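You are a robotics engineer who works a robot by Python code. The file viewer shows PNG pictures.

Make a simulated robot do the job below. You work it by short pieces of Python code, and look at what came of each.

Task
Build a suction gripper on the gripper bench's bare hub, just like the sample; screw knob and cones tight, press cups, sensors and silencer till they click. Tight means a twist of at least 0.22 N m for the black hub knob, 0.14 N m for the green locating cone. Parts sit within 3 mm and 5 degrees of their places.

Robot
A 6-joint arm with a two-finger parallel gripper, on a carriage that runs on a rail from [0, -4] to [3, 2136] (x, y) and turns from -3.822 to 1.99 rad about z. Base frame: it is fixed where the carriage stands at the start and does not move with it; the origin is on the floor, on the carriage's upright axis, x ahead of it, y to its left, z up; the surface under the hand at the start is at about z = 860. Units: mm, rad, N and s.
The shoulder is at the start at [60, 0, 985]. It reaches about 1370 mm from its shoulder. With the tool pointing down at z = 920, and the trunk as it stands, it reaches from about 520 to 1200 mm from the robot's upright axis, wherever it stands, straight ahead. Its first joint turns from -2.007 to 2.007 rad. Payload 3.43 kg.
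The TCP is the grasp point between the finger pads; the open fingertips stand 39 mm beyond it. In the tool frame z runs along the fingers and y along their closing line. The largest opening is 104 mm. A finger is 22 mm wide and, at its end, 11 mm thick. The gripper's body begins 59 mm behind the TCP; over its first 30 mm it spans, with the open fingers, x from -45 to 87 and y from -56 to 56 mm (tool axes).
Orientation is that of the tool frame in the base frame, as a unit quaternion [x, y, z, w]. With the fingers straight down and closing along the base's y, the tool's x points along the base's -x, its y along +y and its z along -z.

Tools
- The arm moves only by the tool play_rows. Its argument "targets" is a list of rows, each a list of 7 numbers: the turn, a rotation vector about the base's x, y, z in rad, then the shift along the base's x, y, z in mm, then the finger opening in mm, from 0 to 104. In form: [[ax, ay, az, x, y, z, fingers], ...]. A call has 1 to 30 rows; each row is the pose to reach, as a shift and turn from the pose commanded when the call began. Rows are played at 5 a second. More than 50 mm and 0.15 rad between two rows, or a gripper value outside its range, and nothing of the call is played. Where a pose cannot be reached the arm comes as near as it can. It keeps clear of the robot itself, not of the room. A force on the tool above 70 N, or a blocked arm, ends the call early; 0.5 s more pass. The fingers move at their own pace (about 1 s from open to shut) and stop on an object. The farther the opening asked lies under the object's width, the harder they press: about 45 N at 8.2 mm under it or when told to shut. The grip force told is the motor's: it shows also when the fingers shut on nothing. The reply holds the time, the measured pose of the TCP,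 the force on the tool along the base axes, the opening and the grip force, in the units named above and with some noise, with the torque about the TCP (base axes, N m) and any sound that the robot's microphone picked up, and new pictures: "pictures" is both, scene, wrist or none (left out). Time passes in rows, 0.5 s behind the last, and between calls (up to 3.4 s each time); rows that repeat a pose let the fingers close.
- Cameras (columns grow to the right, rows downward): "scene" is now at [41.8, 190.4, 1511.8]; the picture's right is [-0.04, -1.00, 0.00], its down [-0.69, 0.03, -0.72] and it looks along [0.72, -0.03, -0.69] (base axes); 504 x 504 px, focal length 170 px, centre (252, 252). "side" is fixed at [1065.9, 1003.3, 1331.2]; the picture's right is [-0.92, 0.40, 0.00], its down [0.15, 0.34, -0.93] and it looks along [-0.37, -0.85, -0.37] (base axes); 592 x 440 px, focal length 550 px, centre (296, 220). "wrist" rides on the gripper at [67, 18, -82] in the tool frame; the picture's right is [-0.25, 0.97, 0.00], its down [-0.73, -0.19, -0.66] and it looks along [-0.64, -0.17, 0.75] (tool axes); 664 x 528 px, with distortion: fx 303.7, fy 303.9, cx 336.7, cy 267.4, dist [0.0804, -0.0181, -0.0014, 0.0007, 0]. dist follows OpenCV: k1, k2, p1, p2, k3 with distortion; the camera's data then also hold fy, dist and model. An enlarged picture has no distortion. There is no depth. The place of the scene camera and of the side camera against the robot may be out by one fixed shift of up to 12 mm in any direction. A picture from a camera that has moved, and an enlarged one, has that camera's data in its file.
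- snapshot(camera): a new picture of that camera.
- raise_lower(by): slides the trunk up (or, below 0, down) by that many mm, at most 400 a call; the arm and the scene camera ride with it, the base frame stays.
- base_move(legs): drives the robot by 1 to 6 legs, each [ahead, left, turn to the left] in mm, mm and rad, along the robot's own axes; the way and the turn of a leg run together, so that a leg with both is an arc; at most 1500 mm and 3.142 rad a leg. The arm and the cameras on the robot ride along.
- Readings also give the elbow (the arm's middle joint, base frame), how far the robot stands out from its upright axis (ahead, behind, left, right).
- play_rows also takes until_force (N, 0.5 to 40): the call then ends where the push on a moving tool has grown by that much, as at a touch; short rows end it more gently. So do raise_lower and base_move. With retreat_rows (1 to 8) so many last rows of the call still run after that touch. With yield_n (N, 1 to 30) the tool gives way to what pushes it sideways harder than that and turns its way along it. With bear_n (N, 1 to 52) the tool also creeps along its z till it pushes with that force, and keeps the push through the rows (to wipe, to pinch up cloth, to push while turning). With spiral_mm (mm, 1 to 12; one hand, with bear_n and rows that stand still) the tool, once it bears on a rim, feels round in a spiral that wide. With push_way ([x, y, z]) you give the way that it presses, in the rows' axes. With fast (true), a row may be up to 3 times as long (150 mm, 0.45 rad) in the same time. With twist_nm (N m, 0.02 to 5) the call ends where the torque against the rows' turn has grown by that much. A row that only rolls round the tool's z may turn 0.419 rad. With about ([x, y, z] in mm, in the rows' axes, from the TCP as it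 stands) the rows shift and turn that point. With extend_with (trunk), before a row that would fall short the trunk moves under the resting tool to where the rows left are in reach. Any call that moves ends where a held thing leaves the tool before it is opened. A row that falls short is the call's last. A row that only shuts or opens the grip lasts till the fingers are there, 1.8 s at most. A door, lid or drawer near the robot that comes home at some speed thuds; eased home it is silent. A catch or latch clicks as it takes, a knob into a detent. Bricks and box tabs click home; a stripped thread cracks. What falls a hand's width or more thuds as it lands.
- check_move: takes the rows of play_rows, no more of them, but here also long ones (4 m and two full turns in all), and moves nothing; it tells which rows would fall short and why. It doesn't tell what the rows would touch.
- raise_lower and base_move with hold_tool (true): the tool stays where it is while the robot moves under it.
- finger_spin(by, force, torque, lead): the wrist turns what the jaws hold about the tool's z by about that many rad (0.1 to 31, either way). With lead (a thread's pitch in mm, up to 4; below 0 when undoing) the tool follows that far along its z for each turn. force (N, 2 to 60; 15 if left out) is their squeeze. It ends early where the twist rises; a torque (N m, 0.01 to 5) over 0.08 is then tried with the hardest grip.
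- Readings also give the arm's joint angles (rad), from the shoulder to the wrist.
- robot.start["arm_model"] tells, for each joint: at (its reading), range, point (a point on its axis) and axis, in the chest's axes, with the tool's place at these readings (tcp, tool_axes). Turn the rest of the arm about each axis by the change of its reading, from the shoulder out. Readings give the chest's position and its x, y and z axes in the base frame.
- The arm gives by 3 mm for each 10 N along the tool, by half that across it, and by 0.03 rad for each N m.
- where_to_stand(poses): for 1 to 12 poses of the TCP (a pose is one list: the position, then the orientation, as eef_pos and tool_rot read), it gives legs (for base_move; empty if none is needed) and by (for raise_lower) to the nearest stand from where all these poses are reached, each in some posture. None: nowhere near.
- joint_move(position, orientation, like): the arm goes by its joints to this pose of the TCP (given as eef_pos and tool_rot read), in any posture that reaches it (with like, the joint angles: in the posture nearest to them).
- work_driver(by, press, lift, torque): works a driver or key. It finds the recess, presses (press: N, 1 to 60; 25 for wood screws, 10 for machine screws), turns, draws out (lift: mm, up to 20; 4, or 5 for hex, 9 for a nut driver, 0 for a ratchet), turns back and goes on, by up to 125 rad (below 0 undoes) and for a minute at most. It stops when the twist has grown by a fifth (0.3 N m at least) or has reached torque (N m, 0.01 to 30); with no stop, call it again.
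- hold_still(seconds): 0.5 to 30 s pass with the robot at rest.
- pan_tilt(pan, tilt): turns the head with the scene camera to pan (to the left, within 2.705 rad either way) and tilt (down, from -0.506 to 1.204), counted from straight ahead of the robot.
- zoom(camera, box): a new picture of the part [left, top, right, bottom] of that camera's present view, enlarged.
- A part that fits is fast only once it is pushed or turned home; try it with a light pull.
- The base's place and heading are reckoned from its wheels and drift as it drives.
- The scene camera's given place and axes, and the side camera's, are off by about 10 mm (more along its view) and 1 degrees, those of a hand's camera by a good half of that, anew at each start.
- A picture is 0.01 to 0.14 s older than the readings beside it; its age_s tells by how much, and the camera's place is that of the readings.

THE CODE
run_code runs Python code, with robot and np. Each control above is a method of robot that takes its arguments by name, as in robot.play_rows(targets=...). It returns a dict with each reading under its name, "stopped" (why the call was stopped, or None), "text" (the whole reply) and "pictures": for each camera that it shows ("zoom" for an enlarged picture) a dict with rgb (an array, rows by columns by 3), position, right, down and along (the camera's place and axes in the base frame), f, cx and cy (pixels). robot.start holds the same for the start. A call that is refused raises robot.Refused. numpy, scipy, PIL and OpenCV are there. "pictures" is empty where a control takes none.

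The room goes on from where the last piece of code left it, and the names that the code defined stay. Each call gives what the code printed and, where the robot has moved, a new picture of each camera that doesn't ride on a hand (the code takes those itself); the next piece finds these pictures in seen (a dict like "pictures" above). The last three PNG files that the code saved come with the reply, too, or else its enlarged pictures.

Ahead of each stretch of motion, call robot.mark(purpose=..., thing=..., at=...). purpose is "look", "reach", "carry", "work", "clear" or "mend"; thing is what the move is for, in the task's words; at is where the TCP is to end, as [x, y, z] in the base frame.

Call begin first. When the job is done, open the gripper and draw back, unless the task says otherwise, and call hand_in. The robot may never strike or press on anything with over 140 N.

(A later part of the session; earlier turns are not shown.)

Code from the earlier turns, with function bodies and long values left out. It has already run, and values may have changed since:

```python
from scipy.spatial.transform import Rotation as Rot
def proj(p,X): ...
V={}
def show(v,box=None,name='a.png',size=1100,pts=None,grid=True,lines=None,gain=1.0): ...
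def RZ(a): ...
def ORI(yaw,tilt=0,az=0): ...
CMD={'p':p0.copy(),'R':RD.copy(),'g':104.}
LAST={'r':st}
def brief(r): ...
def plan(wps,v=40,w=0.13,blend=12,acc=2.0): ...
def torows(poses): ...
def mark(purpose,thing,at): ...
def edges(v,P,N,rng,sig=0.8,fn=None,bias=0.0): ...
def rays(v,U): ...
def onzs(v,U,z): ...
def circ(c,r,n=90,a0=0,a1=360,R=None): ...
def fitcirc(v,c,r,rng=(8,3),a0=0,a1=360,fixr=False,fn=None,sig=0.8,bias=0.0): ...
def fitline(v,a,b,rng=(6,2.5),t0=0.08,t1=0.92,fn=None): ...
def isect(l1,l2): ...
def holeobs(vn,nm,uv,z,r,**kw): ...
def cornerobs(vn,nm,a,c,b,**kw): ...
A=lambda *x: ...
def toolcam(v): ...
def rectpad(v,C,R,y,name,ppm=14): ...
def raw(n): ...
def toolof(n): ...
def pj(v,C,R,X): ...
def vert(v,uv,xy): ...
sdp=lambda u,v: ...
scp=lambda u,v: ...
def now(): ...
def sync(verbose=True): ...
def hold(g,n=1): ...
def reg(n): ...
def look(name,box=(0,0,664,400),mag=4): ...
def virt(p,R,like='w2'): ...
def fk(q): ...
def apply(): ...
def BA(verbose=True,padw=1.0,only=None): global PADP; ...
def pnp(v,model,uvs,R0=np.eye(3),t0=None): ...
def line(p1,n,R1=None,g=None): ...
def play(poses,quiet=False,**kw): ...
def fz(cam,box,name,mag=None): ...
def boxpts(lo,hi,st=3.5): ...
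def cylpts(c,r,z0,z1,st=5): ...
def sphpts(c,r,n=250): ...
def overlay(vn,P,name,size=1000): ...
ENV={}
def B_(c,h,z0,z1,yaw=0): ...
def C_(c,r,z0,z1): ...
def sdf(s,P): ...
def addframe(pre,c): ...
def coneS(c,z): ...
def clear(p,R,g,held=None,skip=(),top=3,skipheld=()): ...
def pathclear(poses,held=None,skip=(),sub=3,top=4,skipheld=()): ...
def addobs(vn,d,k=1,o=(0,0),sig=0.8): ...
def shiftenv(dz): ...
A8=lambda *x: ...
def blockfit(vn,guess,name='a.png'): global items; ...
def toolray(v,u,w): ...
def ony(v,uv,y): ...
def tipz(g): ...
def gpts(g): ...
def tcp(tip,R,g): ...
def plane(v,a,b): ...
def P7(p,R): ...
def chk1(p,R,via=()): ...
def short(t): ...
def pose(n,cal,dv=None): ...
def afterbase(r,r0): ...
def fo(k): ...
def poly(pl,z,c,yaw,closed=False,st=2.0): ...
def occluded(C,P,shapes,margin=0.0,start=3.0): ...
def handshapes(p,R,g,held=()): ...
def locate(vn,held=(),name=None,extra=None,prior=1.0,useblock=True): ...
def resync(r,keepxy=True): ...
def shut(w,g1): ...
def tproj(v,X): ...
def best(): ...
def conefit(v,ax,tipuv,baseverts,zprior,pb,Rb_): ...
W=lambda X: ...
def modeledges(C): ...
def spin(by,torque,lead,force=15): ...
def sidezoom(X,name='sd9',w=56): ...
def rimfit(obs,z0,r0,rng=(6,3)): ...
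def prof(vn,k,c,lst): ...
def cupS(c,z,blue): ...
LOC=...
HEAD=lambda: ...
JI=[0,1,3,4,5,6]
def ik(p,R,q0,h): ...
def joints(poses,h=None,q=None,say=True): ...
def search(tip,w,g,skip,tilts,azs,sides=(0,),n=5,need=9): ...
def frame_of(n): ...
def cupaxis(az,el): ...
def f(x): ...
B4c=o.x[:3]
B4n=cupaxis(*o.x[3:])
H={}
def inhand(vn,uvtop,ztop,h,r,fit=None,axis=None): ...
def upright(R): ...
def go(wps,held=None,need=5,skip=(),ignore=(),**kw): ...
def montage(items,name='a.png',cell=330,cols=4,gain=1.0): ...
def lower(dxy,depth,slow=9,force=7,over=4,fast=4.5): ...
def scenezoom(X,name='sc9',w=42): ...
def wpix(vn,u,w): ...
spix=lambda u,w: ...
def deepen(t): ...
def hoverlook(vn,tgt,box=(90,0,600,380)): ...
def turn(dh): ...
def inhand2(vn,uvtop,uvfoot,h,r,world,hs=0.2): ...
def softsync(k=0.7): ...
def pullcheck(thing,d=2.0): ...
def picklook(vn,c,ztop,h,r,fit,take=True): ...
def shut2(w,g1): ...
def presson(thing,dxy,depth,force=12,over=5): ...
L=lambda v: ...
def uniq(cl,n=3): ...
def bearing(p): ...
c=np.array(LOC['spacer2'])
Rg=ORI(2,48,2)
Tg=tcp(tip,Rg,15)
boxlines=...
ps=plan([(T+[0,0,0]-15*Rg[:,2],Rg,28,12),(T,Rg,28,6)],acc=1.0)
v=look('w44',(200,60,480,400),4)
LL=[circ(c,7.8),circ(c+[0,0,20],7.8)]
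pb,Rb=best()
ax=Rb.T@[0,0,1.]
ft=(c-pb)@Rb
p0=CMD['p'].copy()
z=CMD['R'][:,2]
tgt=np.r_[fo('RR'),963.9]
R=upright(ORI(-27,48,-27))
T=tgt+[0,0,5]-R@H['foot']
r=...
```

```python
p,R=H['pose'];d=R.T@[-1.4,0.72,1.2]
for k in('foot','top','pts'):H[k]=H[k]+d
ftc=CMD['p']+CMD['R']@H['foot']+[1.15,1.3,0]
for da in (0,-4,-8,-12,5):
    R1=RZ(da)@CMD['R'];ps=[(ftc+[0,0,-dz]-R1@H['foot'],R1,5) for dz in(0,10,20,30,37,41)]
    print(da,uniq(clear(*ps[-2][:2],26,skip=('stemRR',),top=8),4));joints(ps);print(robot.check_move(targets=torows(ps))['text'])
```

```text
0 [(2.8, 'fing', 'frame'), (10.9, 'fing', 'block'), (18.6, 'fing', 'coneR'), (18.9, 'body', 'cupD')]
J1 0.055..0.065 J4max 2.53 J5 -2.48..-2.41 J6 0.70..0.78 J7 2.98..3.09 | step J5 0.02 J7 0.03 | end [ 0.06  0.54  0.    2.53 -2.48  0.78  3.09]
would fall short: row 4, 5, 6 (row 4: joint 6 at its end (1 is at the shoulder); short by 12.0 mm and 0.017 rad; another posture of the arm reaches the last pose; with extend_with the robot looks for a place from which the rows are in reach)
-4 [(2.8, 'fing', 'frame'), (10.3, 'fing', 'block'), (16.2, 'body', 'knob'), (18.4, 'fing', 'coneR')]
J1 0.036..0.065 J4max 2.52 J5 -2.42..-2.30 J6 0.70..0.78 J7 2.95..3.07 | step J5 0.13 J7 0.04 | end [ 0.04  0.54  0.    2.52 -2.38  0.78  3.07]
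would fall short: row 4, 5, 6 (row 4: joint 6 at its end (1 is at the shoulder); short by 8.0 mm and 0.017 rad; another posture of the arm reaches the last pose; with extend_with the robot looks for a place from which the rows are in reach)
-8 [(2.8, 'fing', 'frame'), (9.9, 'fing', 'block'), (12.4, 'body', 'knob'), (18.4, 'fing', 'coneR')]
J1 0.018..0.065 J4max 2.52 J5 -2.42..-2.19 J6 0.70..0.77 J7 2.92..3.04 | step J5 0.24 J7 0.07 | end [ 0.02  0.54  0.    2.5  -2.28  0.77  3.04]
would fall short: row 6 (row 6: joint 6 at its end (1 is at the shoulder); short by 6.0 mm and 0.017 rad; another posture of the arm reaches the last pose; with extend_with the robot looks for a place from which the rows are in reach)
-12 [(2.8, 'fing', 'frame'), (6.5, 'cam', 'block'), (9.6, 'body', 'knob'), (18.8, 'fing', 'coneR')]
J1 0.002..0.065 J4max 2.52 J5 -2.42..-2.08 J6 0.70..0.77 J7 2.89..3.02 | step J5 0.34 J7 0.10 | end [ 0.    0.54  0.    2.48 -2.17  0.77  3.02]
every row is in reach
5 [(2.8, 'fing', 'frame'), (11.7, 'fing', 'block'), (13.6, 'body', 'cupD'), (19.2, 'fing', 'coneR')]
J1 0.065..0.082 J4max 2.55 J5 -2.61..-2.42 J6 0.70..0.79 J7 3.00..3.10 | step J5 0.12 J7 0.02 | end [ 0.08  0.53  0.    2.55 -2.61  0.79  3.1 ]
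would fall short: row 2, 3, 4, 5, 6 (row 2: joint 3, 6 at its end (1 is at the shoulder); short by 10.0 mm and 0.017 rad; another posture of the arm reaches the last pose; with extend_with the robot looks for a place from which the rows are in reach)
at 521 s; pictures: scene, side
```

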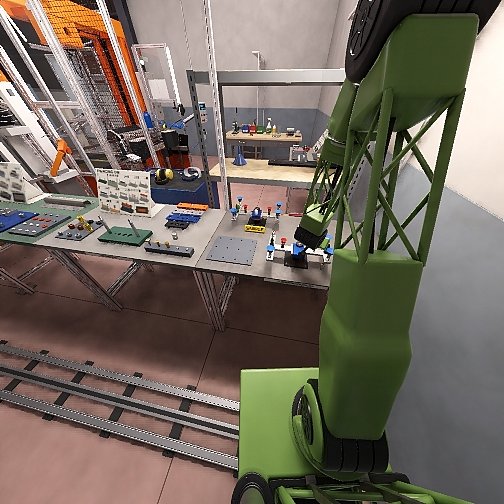

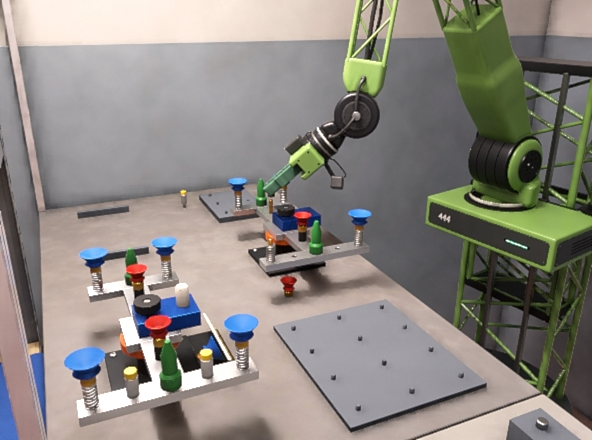

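```python
def ik(p,R,q0,h,cz=None):
    cz=LAST['r']['chest position'][2] if cz is None else cz
    Rh=RZ(-np.degrees(h));p=Rh@(p-np.array([0,0,cz-985.]));R=Rh@R;q=np.array(q0,float)
    def err(q):
        a,b=fk(q);return np.r_[p-a,300*Rot.from_matrix(R@b.T).as_rotvec()]
    for it in range(30):
        e=err(q)
        if np.linalg.norm(e)<0.05:break
        J=np.array([(e-err(q+1e-5*np.eye(7)[j]))/1e-5 for j in JI]).T
        d=np.linalg.solve(J.T@J+4*np.eye(6),J.T@e);q[JI]+=d*min(1,0.3/np.abs(d).max())
    return q
def trunk(by,**kw):
    z0=LAST['r']['chest position'][2];r=robot.raise_lower(by=float(by),**kw);LAST['r']=r;dz=r['chest position'][2]-z0
    if not kw.get('hold_tool'): CMD['p']=CMD['p']+[0,0,dz]
    print('trunk moved',round(dz,1));brief(r);return r
R1=RZ(-3)@CMD['R'];mark('carry','spacer',ftc-R1@H['foot']+[0,0,-36])
r=play(line(ftc+[0,0,-2]-R1@H['foot'],2,R1))
e=hoverlook('w46',tgt,box=(90,0,600,420))
```

```text
t 521.7 pos [666.7   8.8 994.8] cmd [667.27  10.63 995.21] rot err [ 3.6 -3.3 -1.2] F [0.8, 0.1, 0.0] T [0.04, 0.0, -0.01] gap 14.8 grip 40.3 q [0.044, 0.459, 0.0, 2.501, -2.337, 0.705, 2.972]  
   | joints allow a turn about the tool's z of: [0.0, -5.934]
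w46 tool [667.56   8.46 996.57] -cmd [ 0.29 -2.17  1.36] rot mrad [-0.06 -0.43 -0.5 ]
w46 located: n 183 good 163 dv [ 0.36  0.91 -1.21 -0.03  0.82  0.3 ] +- [0.22 0.1  0.17] mad 0.61 true-cmd [ 0.65 -1.26  0.15]
foot err [0.39 0.76 4.35]
wrist px per mm x,y,z: u [7.2 8.7 2.3] v [ 1.  -3.8 11.2]
side px per mm x,y,z: u [-7.1  2.8 -0.1] v [ 1.   2.3 -7.3]
scene px per mm x,y,z: u [-0.6 -7.6  1.9] v [-4.7 -0.9 -5.6]
at 522 s; pictures: scene, side, a.png
```

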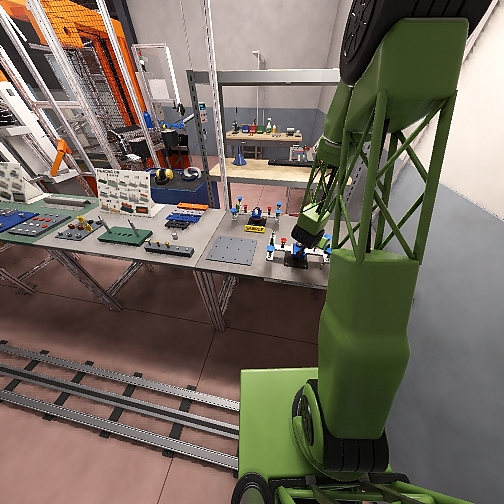

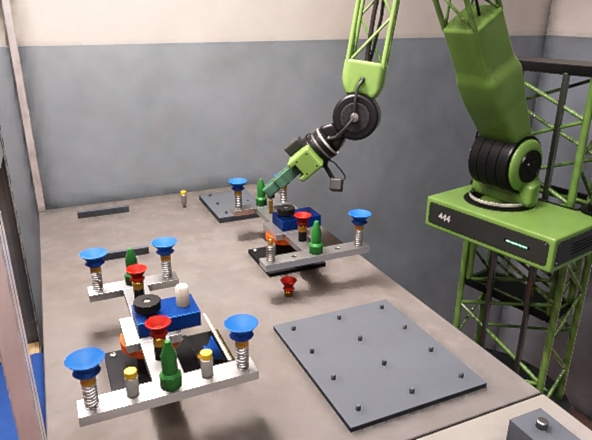

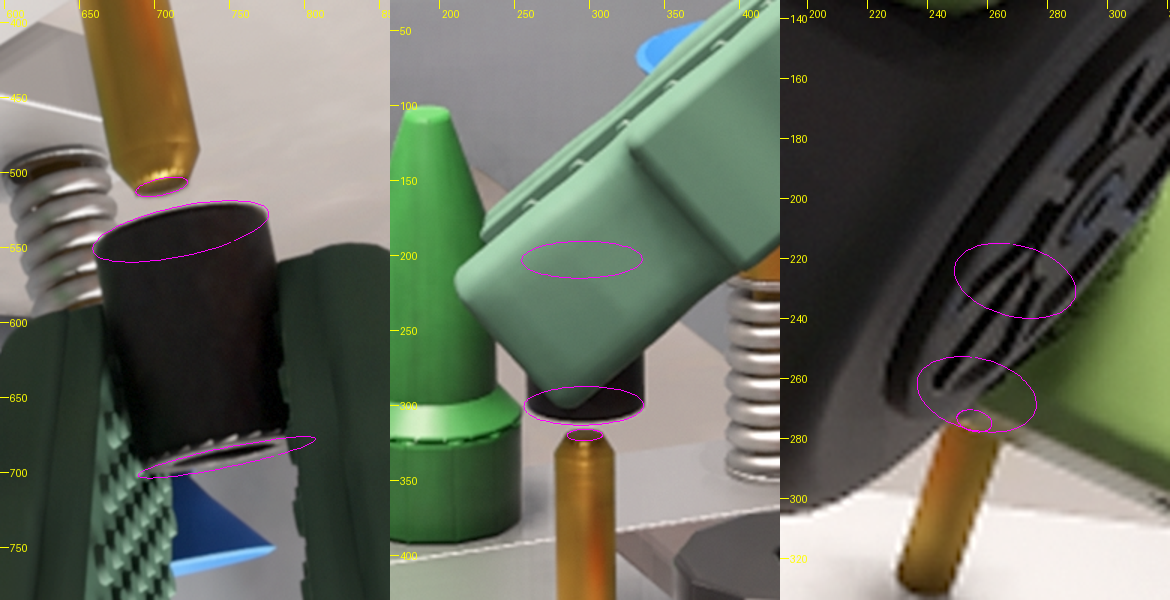

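```python
r=trunk(-36,until_force=9)
sidezoom(np.r_[fo('RR'),950]);show('sd9',name='a.png',size=600,gain=1.3)
look('w47',(200,60,480,400),3);show('w47',name='b.png',size=700,gain=1.5)
```

```text
trunk moved -35.9
t 524.4 pos [666.9   8.3 960.2] cmd [667.27  10.63 959.31] rot err [ 0.5 -4.4  0. ] F [1.1, -0.1, 5.4] T [-0.03, -0.04, -0.04] gap 14.8 grip 39.4 q [0.045, 0.457, 0.0, 2.503, -2.337, 0.709, 2.974]  
w47 tool [666.73   8.73 961.87] -cmd [-0.55 -1.9   2.56] rot mrad [-0.61 -2.43  0.38]
at 524 s; pictures: scene, side, a.png, b.png
```

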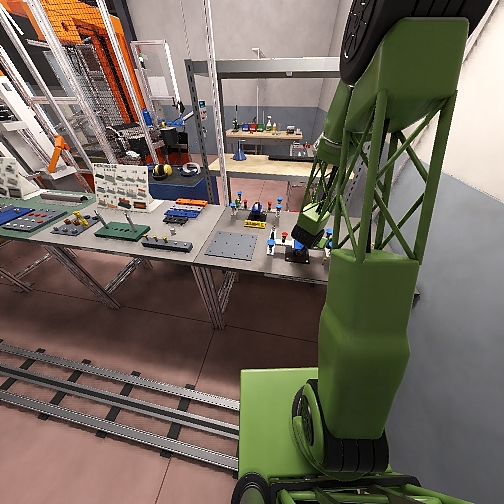

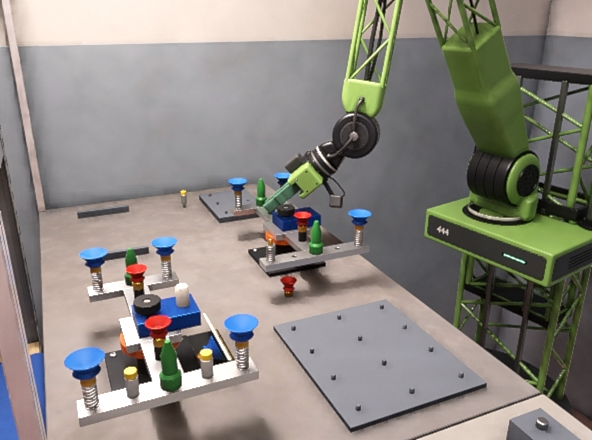

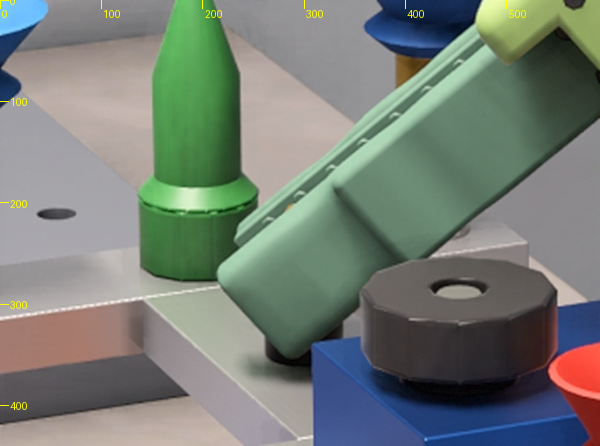

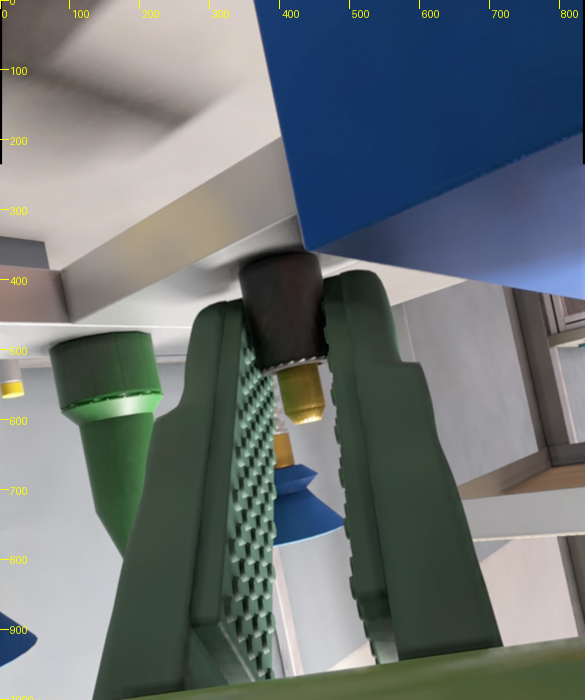

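```python
ENV['spcRR']=[C_(fo('RR'),8,934,954)]
c=np.array(LOC['red1']);rim=c+[0,0,30];out=[]
for tilt in (44,46,48,50,52):
    for az in (-96,-93,-90,-87,-84):
        for s in (2,3,4,5):
            R=ORI(az,tilt,az);T=rim-R@[-s,0,tipz(30)-9]
            cl=uniq(sum([clear(T-d*R[:,2],R,42,skip=('red1',),top=6) for d in (0,20)],[]),3);out.append((cl[0][0],tilt,az,s,cl))
for o in sorted(out,reverse=True)[:10]:print(o)
b=sidezoom(c+[0,0,15]);show('sd9',name='b.png',size=600,lines=[proj(b,circ(c,8)),proj(b,circ(rim,15))],gain=1.3)
```

```text
(8.8, 50, -90, 5, [(8.8, 'fing', 'frame'), (10.4, 'fing', 'table'), (11.9, 'cam', 'tray')])
(8.1, 52, -90, 4, [(8.1, 'cam', 'tray'), (9.0, 'fing', 'frame'), (11.2, 'fing', 'table')])
(8.0, 52, -90, 3, [(8.0, 'fing', 'frame'), (8.9, 'cam', 'tray'), (11.9, 'fing', 'table')])
(7.8, 50, -90, 4, [(7.8, 'fing', 'frame'), (11.2, 'fing', 'table'), (12.7, 'cam', 'tray')])
(7.7, 48, -90, 5, [(7.7, 'fing', 'frame'), (10.5, 'fing', 'table'), (16.0, 'cam', 'tray')])
(7.6, 52, -87, 4, [(7.6, 'fing', 'frame'), (8.1, 'cam', 'tray'), (11.2, 'fing', 'table')])
(7.5, 50, -87, 5, [(7.5, 'fing', 'frame'), (10.4, 'fing', 'table'), (11.9, 'cam', 'tray')])
(7.5, 50, -93, 5, [(7.5, 'fing', 'frame'), (8.6, 'cam', 'tray'), (10.4, 'fing', 'table')])
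(7.3, 52, -84, 5, [(7.3, 'cam', 'tray'), (7.4, 'fing', 'frame'), (10.4, 'fing', 'table')])
(7.3, 52, -87, 5, [(7.3, 'cam', 'tray'), (8.6, 'fing', 'frame'), (10.4, 'fing', 'table')])
at 524 s; pictures: b.png
```

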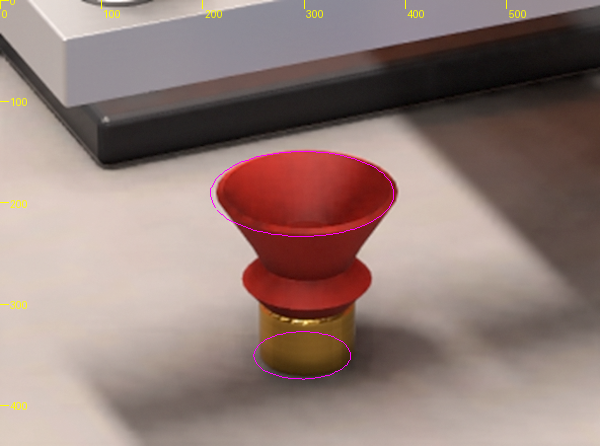

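```python
c=np.array([728.8,216.0,860.2]);rim=c+[0,0,30]
Rg=ORI(-90,50,-90);Tg=rim-Rg@[-4,0,tipz(30)-9];print(Tg)
mark('clear','spacer',CMD['p']+[0,0,40]);r=play([(CMD['p']+[0,0,2.5],CMD['R'],25)])
p0=CMD['p'].copy();z=CMD['R'][:,2];pre=Tg-70*Rg[:,2]
mark('reach','red cup',Tg)
r=go([(p0+[-6,3,32],None,26,18),(p0+[0,25,76],ORI(-38,48,-38),30,30),([700,170,1042],ORI(-70,49,-70),38),([725,280,1030],Rg,42),(pre+[0,22,30],Rg,42,30),(pre,Rg,42,18)],need=3,ignore=('spcRR',))
if r:
    v=look('w48',(100,0,560,400),3)
    LL=boxlines(ENV['frame'][2])+[circ(c,8),circ(rim,15)]
    show('w48',name='a.png',size=1000,lines=[proj(v,x) for x in LL],gain=1.4)
```

```text
[728.8  230.22 896.91]
t 525.1 pos [669.3   9.  961.8] cmd [667.27  10.63 961.81] rot err [ 0.5 -4.4  0. ] F [0.2, 0.1, 0.0] T [-0.01, -0.01, 0.01] gap 24.7 grip 0.0 q [0.044, 0.456, 0.0, 2.499, -2.334, 0.705, 2.969]  
   | joints allow a turn about the tool's z of: [0.0, -5.934]
[(2.9, 'fing', 'spcRR', 0), (5.6, 'fing', 'frame', 0), (7.1, 'fing', 'stemRR', 0), (12.0, 'fing', 'block', 0), (17.6, 'fing', 'knob', 0), (19.1, 'body', 'knob', 0), (19.2, 'fing', 'coneL', 10)]
J1 -0.391..0.044 J4max 2.50 J5 -2.33..-0.71 J6 0.64..1.36 J7 2.45..2.97 | step J5 0.25 J7 0.15 | end [-0.37  0.74  0.    1.79 -0.73  1.28  2.62]
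NOT moved [] would fall short: row 13, 14, 15, 16, 17 (row 13: the arm would meet the robot's body; short by 29.0 mm and 0.017 rad; the last pose is in reach with the trunk moved by 50.0 mm; with extend_with the robot looks for a place from which the rows are in reach)
at 525 s; pictures: scene, side
```

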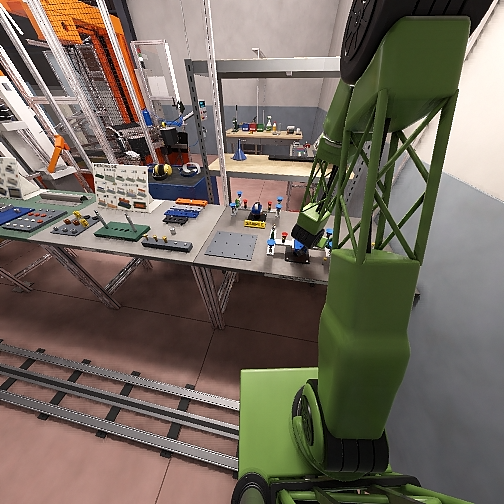

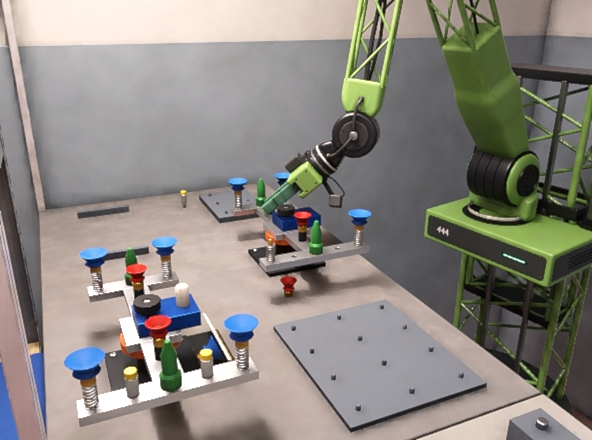

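```python
r=go([(p0+[-6,3,32],None,26,18),(p0+[8,20,76],ORI(-40,48,-40),30,30),([735,140,1042],ORI(-76,49,-76),38)],need=2.5,ignore=('spcRR',))
if r:
    turn(0.13)
    r=go([([725,290,1030],Rg,42),(pre+[0,22,30],Rg,42,30),(pre,Rg,42,18)],need=5)
if r:
    v=look('w48',(100,0,560,400),3)
    LL=boxlines(ENV['frame'][2])+[circ(c,8),circ(rim,15)]
    show('w48',name='a.png',size=1000,lines=[proj(v,x) for x in LL],gain=1.4)
```

```text
[(2.9, 'fing', 'spcRR', 0), (5.8, 'fing', 'frame', 0), (7.1, 'fing', 'stemRR', 0), (12.1, 'fing', 'block', 0), (17.6, 'fing', 'knob', 0), (19.2, 'body', 'knob', 0), (20.0, 'fing', 'coneR', 0)]
J1 -0.215..0.044 J4max 2.50 J5 -2.33..-0.98 J6 0.65..1.11 J7 2.42..2.97 | step J5 0.28 J7 0.17 | end [-0.22  0.52  0.    1.98 -0.98  1.11  2.42]
t 527.8 pos [ 735.   138.  1042.8] cmd [ 735.  140. 1042.] rot err [ 0.7 -1.1 -0.9] F [0.4, 0.3, -0.1] T [-0.03, 0.01, 0.01] gap 37.2 grip 0.0 q [-0.213, 0.522, 0.0, 1.977, -0.981, 1.107, 2.423]  
   | joints allow a turn about the tool's z of: [0.524, -5.411]
sweep [(26.7, 'fing', 'coneL', 6), (34.1, 'fing', 'cupRL', 3), (43.4, 'fing', 'stemA', 5), (64.8, 'cam', 'coneL', 0)]
turned 0.12903588632531976 cmd [ 710.87  233.41 1042.  ] eef [711.4, 232.7, 1043.7]
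None heading 0.334
[(25.1, 'fing', 'coneL', 1), (25.5, 'fing', 'frame', 8), (32.6, 'fing', 'sprA', 8), (36.6, 'fing', 'stemA', 8), (41.4, 'fing', 'stL', 8), (50.2, 'fing', 'red1', 8), (58.9, 'cam', 'tray', 7)]
J1 -0.253..-0.213 J4max 1.98 J5 -0.98..-0.71 J6 1.11..1.37 J7 2.42..2.61 | step J5 0.09 J7 0.04 | end [-0.23  0.73  0.    1.8  -0.74  1.27  2.61]
t 531.0 pos [728.4 281.5 942.5] cmd [728.8  283.84 941.9 ] rot err [ 2.3 -5.  -3.9] F [0.4, -0.5, 0.3] T [0.01, 0.01, -0.01] gap 41.1 grip 0.1 q [-0.232, 0.731, 0.0, 1.805, -0.745, 1.271, 2.62]  
   | joints allow a turn about the tool's z of: [0.349, -5.585]
w48 tool [728.35 282.71 942.62] -cmd [-0.45 -1.13  0.72] rot mrad [ 1.82 -5.05 -2.48]
at 531 s; pictures: scene, side, a.png
```

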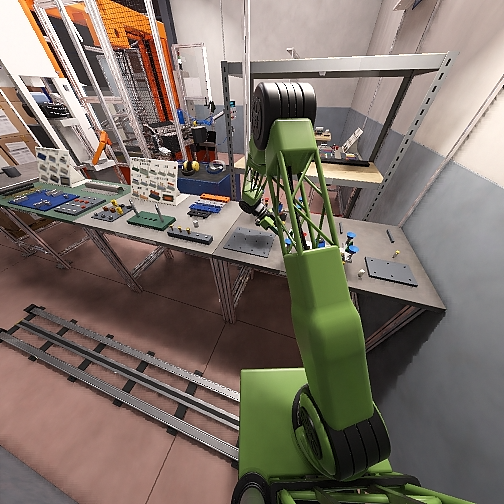

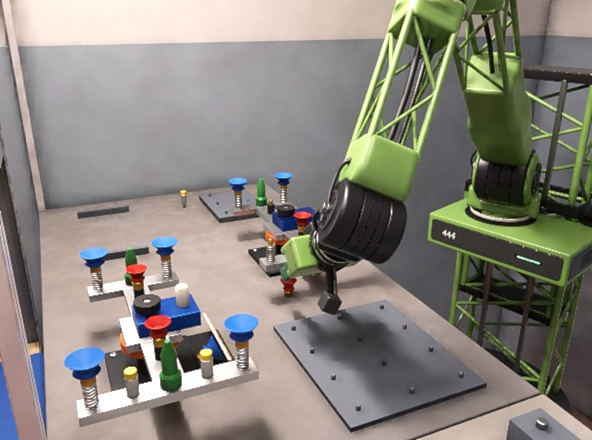

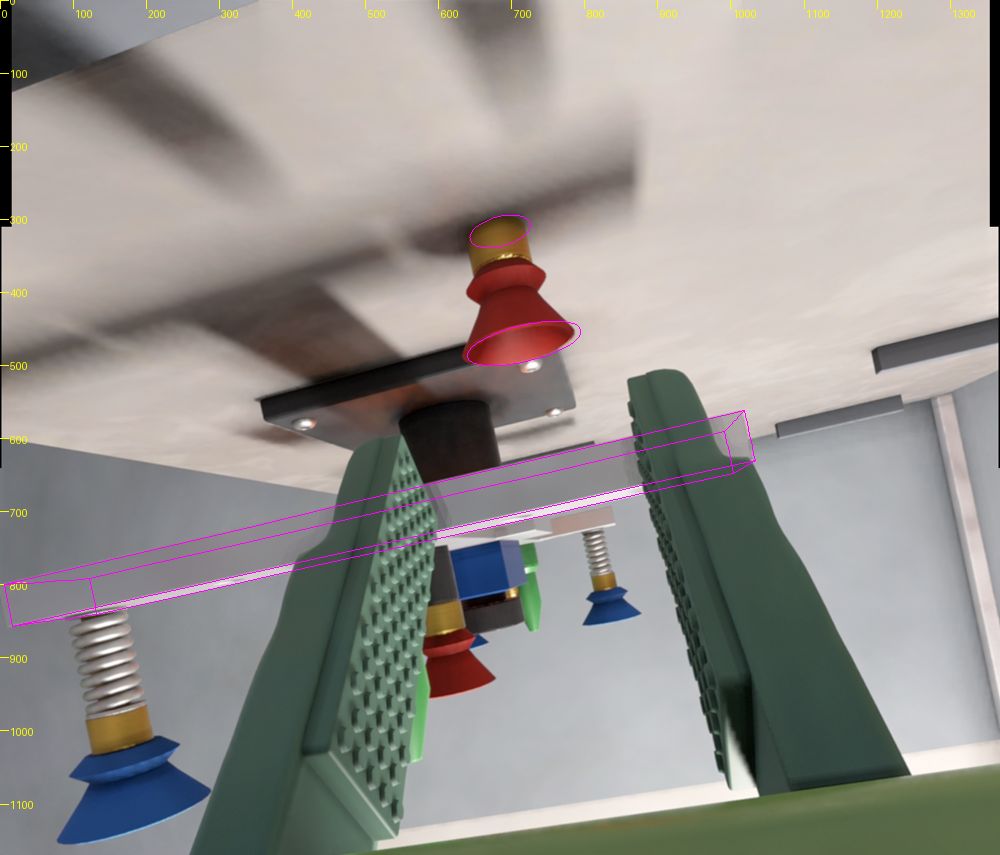

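```python
T=Tg+[-0.5,0.8,0]
ps=plan([(T-15*Rg[:,2],Rg,42,12),(T,Rg,42,6)],acc=1.0);print(pathclear(ps,skip=('red1',)))
r=play(ps,until_force=5)
v=look('w49',(235,100,445,340),4)
pb,Rb=best();X=(rim-pb)@Rb;ax=Rb.T@[0,0,1.];F=frame_of(ax);print(X)
show('w49',name='a.png',size=900,lines=[tproj(v,circ(X,15,R=F)),tproj(v,circ(X-30*ax,8,R=F))],gain=1.4)
```

```text
[(8.1, 'fing', 'frame', 2), (11.2, 'fing', 'table', 7), (12.7, 'cam', 'tray', 7), (20.5, 'cam', 'table', 7)]
t 534.3 pos [728.2 231.  899. ] cmd [728.3  231.02 896.91] rot err [ 2.9 -4.4 -2.6] F [1.4, 0.0, 0.7] T [-0.04, 0.03, 0.03] gap 41.1 grip 0.0 q [-0.175, 0.759, 0.0, 1.885, -0.813, 1.171, 2.679]  
   | joints allow a turn about the tool's z of: [0.349, -5.585]
w49 tool [729.13 231.68 898.43] -cmd [0.83 0.66 1.52] rot mrad [ 2.93 -3.73 -0.68]
[-3.76  0.25 16.75]
at 534 s; pictures: scene, side, a.png
```

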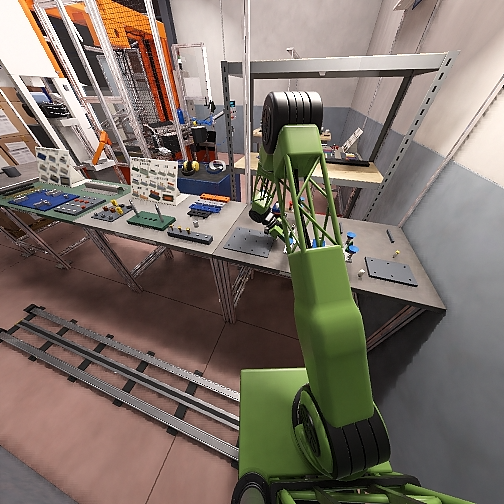

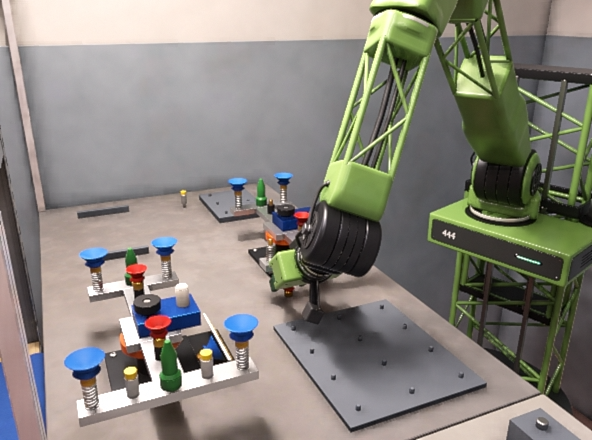

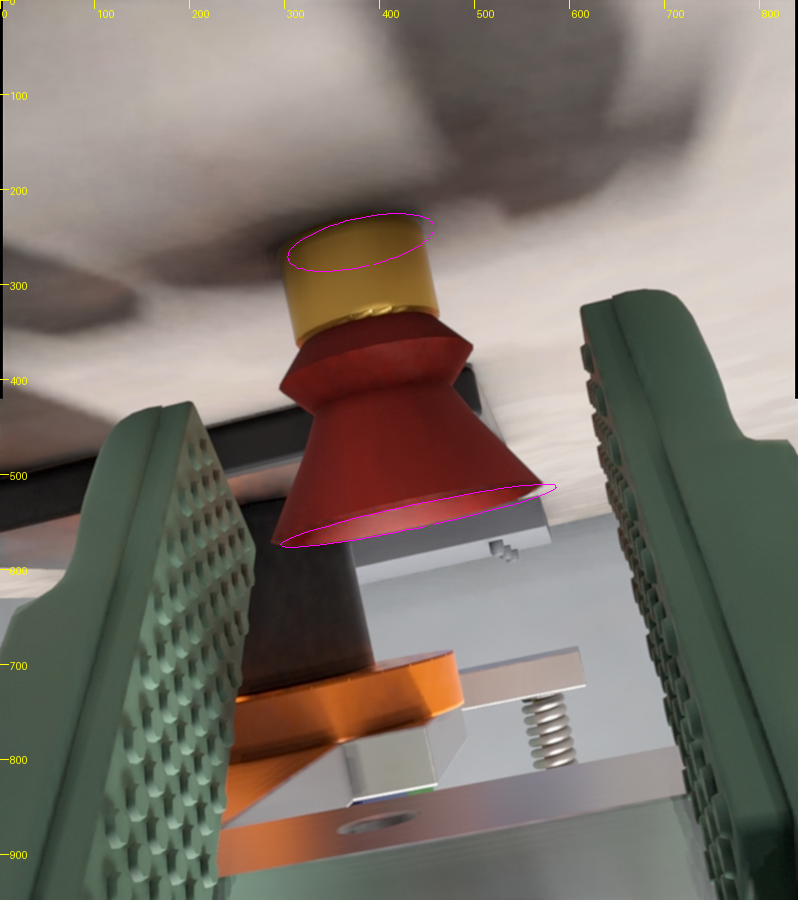

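```python
H.update(top=np.array([-3.76,-0.9,16.75]))
r=shut2(30,21)
v=look('w50',(235,100,445,340),4)
pb,Rb=best();X=(rim-pb)@Rb;X[1]=0;ax=Rb.T@[0,0,1.];F=frame_of(ax);print(X)
show('w50',name='a.png',size=900,lines=[tproj(v,circ(X,15,R=F)),tproj(v,circ(X-30*ax,8,R=F)),tproj(v,circ(X-21*ax,8,R=F))],gain=1.4)
```

```text
shift -0.9
t 535.7 pos [728.1 230.2 896.8] cmd [727.4  231.02 896.91] rot err [ 2.9 -4.4 -2.6] F [0.0, 0.3, 0.4] T [0.01, 0.01, -0.02] gap 29.9 grip 42.2 q [-0.176, 0.759, 0.0, 1.887, -0.813, 1.171, 2.681]  
   | mean force: [0.15, 0.01, 0.13]
   | joints allow a turn about the tool's z of: [0.349, -5.585]
w50 tool [727.76 228.97 896.68] -cmd [ 0.36 -2.05 -0.22] rot mrad [ 1.2  -5.18 -0.44]
[-4.    0.   15.01]
at 536 s; pictures: scene, side, a.png
```

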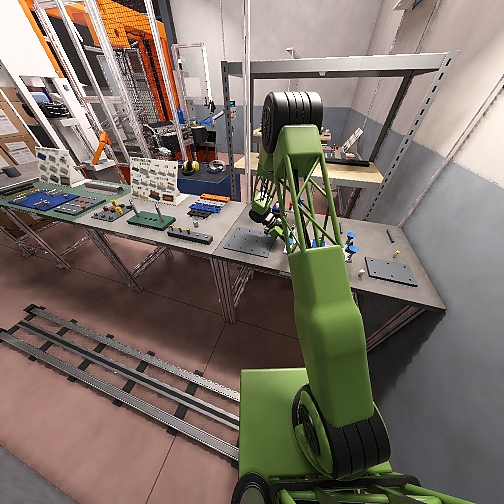

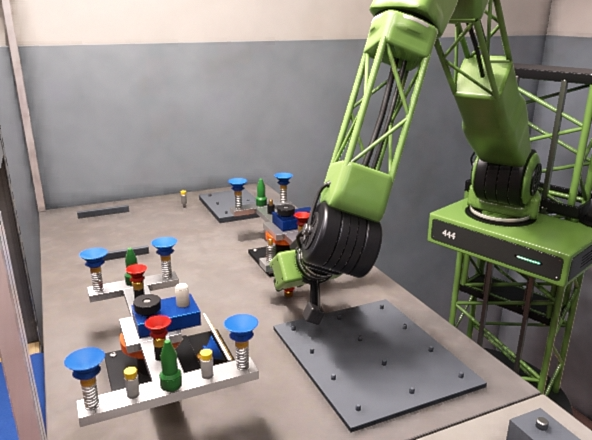

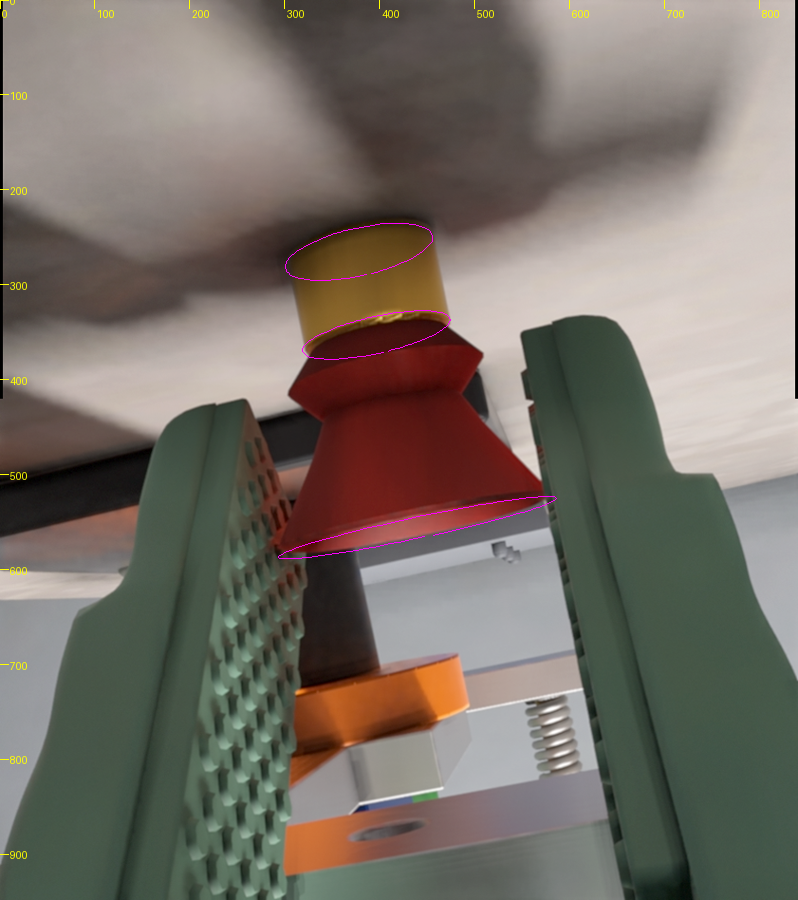

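```python
top=X-0.3*ax;ft=top-30*ax
H.update(foot=ft,ax=ax,h=30,r=15,top=top,rf=8)
def cuppts(r): 
    return np.r_[np.concatenate([circ([0,0,h],rr,24) for h,rr in((0,8),(4.5,8),(9,8),(13.7,.715*r),(17,.5*r),(22,.7*r),(26,.85*r),(30,r),(30,r/2))]),[[0,0,0.]]]
H['pts']=cuppts(15)@frame_of(ax).T+ft
ENV.pop('red1');p0=CMD['p'].copy();z=CMD['R'][:,2]
tgt=np.r_[fo('RR'),963.9];R=upright(ORI(-56,50,-56));T=tgt+[0,0,5.5]-R@H['foot']
mark('carry','red cup',T)
r=go([(p0+[0,10,5],None,None,12),(p0+[0,45,17],None,None,22),(p0+[0,70,60],None,None,30),([728,280,1050],ORI(-88,50,-88),None,38),([700,120,1052],ORI(-68,50,-68),None),(T+[3,16,38],R,None,35),(T+[0,0,18],R,None,20),(T,R,None,12)],held=H['pts'],need=4,ignore=('table',))
if r: e=hoverlook('w51',tgt,box=(90,0,600,420))
```

```text
[(0.2, 'held', 'table', 0), (4.9, 'held', 'stemRR', 17), (8.5, 'fing', 'frame', 0), (13.1, 'cam', 'tray', 0), (14.2, 'fing', 'table', 0), (15.4, 'held', 'spcRR', 17), (17.1, 'held', 'frame', 3)]
J1 -0.247..0.086 J4max 2.35 J5 -1.59..-0.73 J6 0.80..1.36 J7 2.44..2.68 | step J5 0.14 J7 0.05 | end [ 0.09  0.43  0.    2.35 -1.59  0.8   2.66]
t 539.7 pos [ 668.2   13.6 1008.1] cmd [ 668.08   15.44 1006.3 ] rot err [ 6.1 -2.8 -1. ] F [-0.1, 0.4, 0.1] T [0.01, -0.01, 0.0] gap 29.9 grip 42.5 q [0.089, 0.424, 0.0, 2.347, -1.587, 0.798, 2.658]  
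   | joints allow a turn about the tool's z of: [0.349, -5.585]
w51 tool [ 667.43   14.72 1007.5 ] -cmd [-0.65 -0.73  1.2 ] rot mrad [ 6.05  0.13 -3.87]
w51 located: n 132 good 101 dv [ 1.16  0.31  0.66 -0.32  0.11  0.17] +- [0.2  0.28 0.24] mad 0.54 true-cmd [ 0.51 -0.42  1.86]
foot err [ 0.45 -0.23  7.29]
wrist px per mm x,y,z: u [10.   4.3  2.3] v [-0.6 -4.3 10.9]
side px per mm x,y,z: u [-7.1  2.8 -0.1] v [ 1.   2.3 -7.3]
scene px per mm x,y,z: u [-0.3 -8.3  2.7] v [-4.7 -1.5 -6. ]
at 540 s; pictures: scene, side, a.png
```

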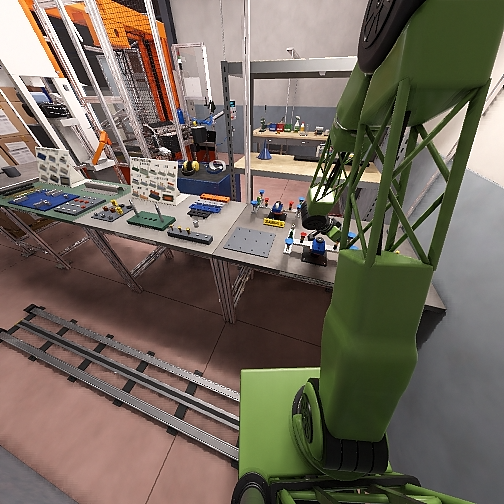

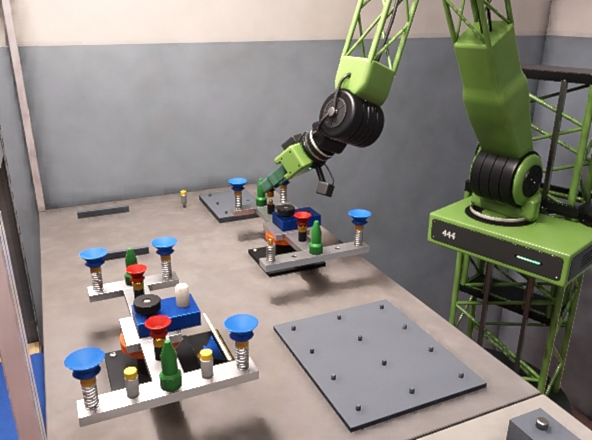

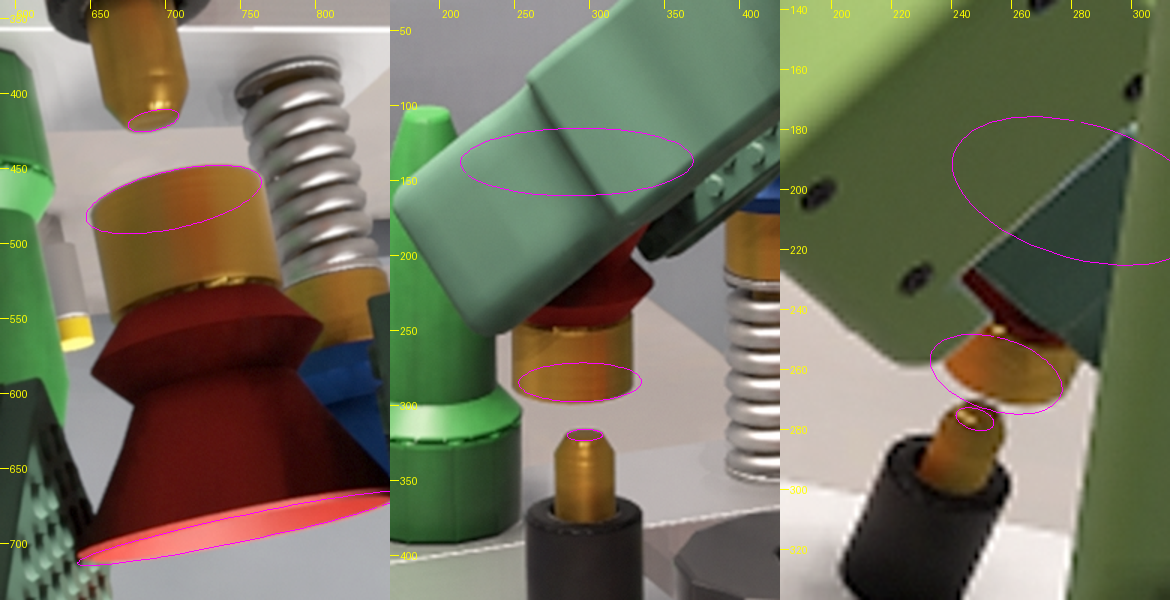

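```python
r=presson('red cup',(-1.0,1.1),17.1,force=12)
sidezoom(np.r_[fo('RR'),965]);show('sd9',name='a.png',size=600)
```

```text
t 542.0 pos [666.9  15.8 991. ] cmd [667.08  16.54 991.  ] rot err [-3.9  1.6 -6.3] F [0.6, -1.4, 0.3] T [-0.07, 0.02, 0.0] gap 29.9 grip 42.0 q [0.086, 0.452, 0.0, 2.36, -1.614, 0.808, 2.704] STOP stopped in row 9: the force on the tool changed by as much as was asked; the commanded pose now lies on the row's line, as far along as the tool got
   | joints allow a turn about the tool's z of: [0.175, -5.585]
   | heard: snap
   | stopped in row 9: the force on the tool changed by as much as was asked; the commanded pose now lies on the row's line, as far along as the tool got
went down 15.3 of 17.1
t 542.6 pos [666.8  15.8 991. ] cmd [667.08  16.54 993.  ] rot err [-0.6  3.7 -0.3] F [-2.7, -2.2, -5.6] T [-0.09, 0.21, -0.06] gap 29.9 grip 42.2 q [0.086, 0.45, 0.0, 2.361, -1.623, 0.806, 2.707]  
   | mean force: [-2.38, -2.04, -6.53]
   | joints allow a turn about the tool's z of: [0.175, -5.585]
at 543 s; pictures: scene, side, a.png
```

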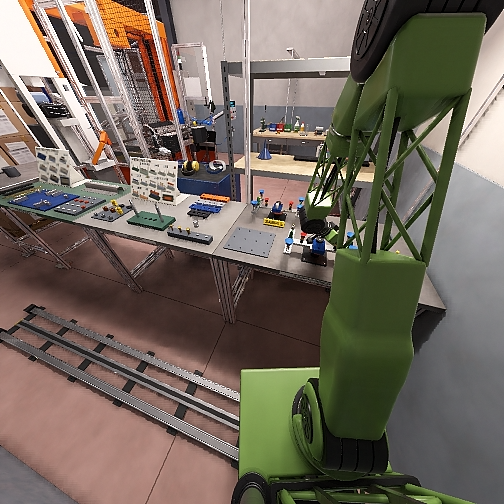

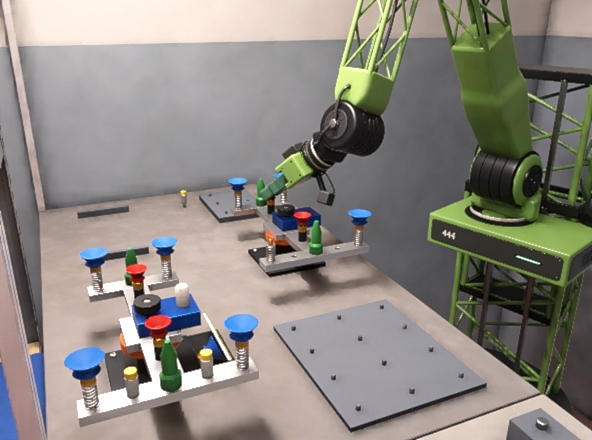

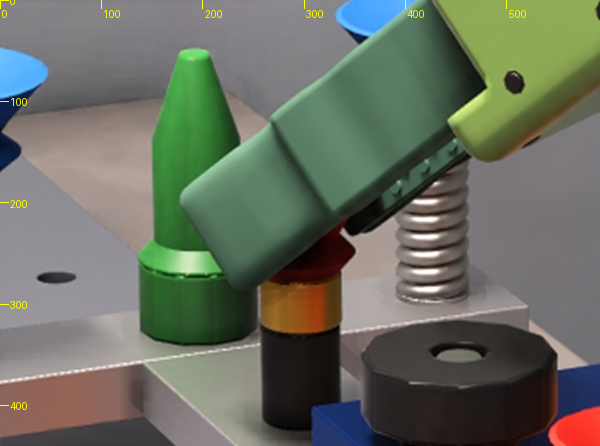

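```python
ENV['cupRR']=cupS(fo('RR'),954,False)
print(B4c,B4n)
def cuplines(c,n,r=20):
    F=frame_of(n);b=c-30*F[:,2]
    return [circ(b+h*F[:,2],rr,R=F) for h,rr in((0,8),(9,8),(13.7,.715*r),(30,r))]
signL=[np.array([[x,275,896],[x,405.5,896.]]) for x in(893.5,896.7)]+[np.array([[877,275,863.5],[877,405.5,863.5],[925,405.5,863.5],[925,275,863.5],[877,275,863.5]])]
dens=lambda P:np.concatenate([np.linspace(a,b,12) for a,b in zip(P[:-1],P[1:])])
LL=cuplines(B4c,B4n)+[dens(x) for x in signL]+boxlines(ENV['S_base'][0])
b=sidezoom(np.array([905,355,870.]),'sd9',60)
show('sd9',name='a.png',size=1100,lines=[proj(b,x) for x in LL],gain=1.4)
show('sd9',name='b.png',size=1100,gain=1.4)
v=V['w43b'];show('w43b',name='c.png',size=1100,lines=[proj(v,x) for x in LL],gain=1.4)
good=[]
for n,v in V.items():
    if v.get('cam')=='wrist':
        u=proj(v,B4c+[8,0,10])[0];Hh,Ww=v['rgb'].shape[:2]
        if 0<u[0]<Ww and 0<u[1]<Hh and (B4c-v['position'])@v['along']>0: print(n,v['position'],u.round(),round(v['f']))
```

```text
[896.51 353.33 883.02] [-0.9   0.05  0.44]
w3 [ 737.73   -6.53 1112.85] [1102. 1479.] 1237
w20 [ 768.86  359.3  1053.2 ] [1250.  906.] 1232
w21 [766.04 359.99 980.69] [541. 962.] 1214
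w27 [843.86 601.98 919.12] [212. 772.] 1214
w30 [ 602.49  159.77 1085.99] [1335. 1012.] 924
w33 [ 650.07   90.17 1094.44] [ 432. 1091.] 924
w36 [ 520.09  216.44 1107.19] [1107. 1082.] 924
w43b [769.58 299.21 956.44] [701. 340.] 1245
at 543 s; pictures: a.png, b.png, c.png
```

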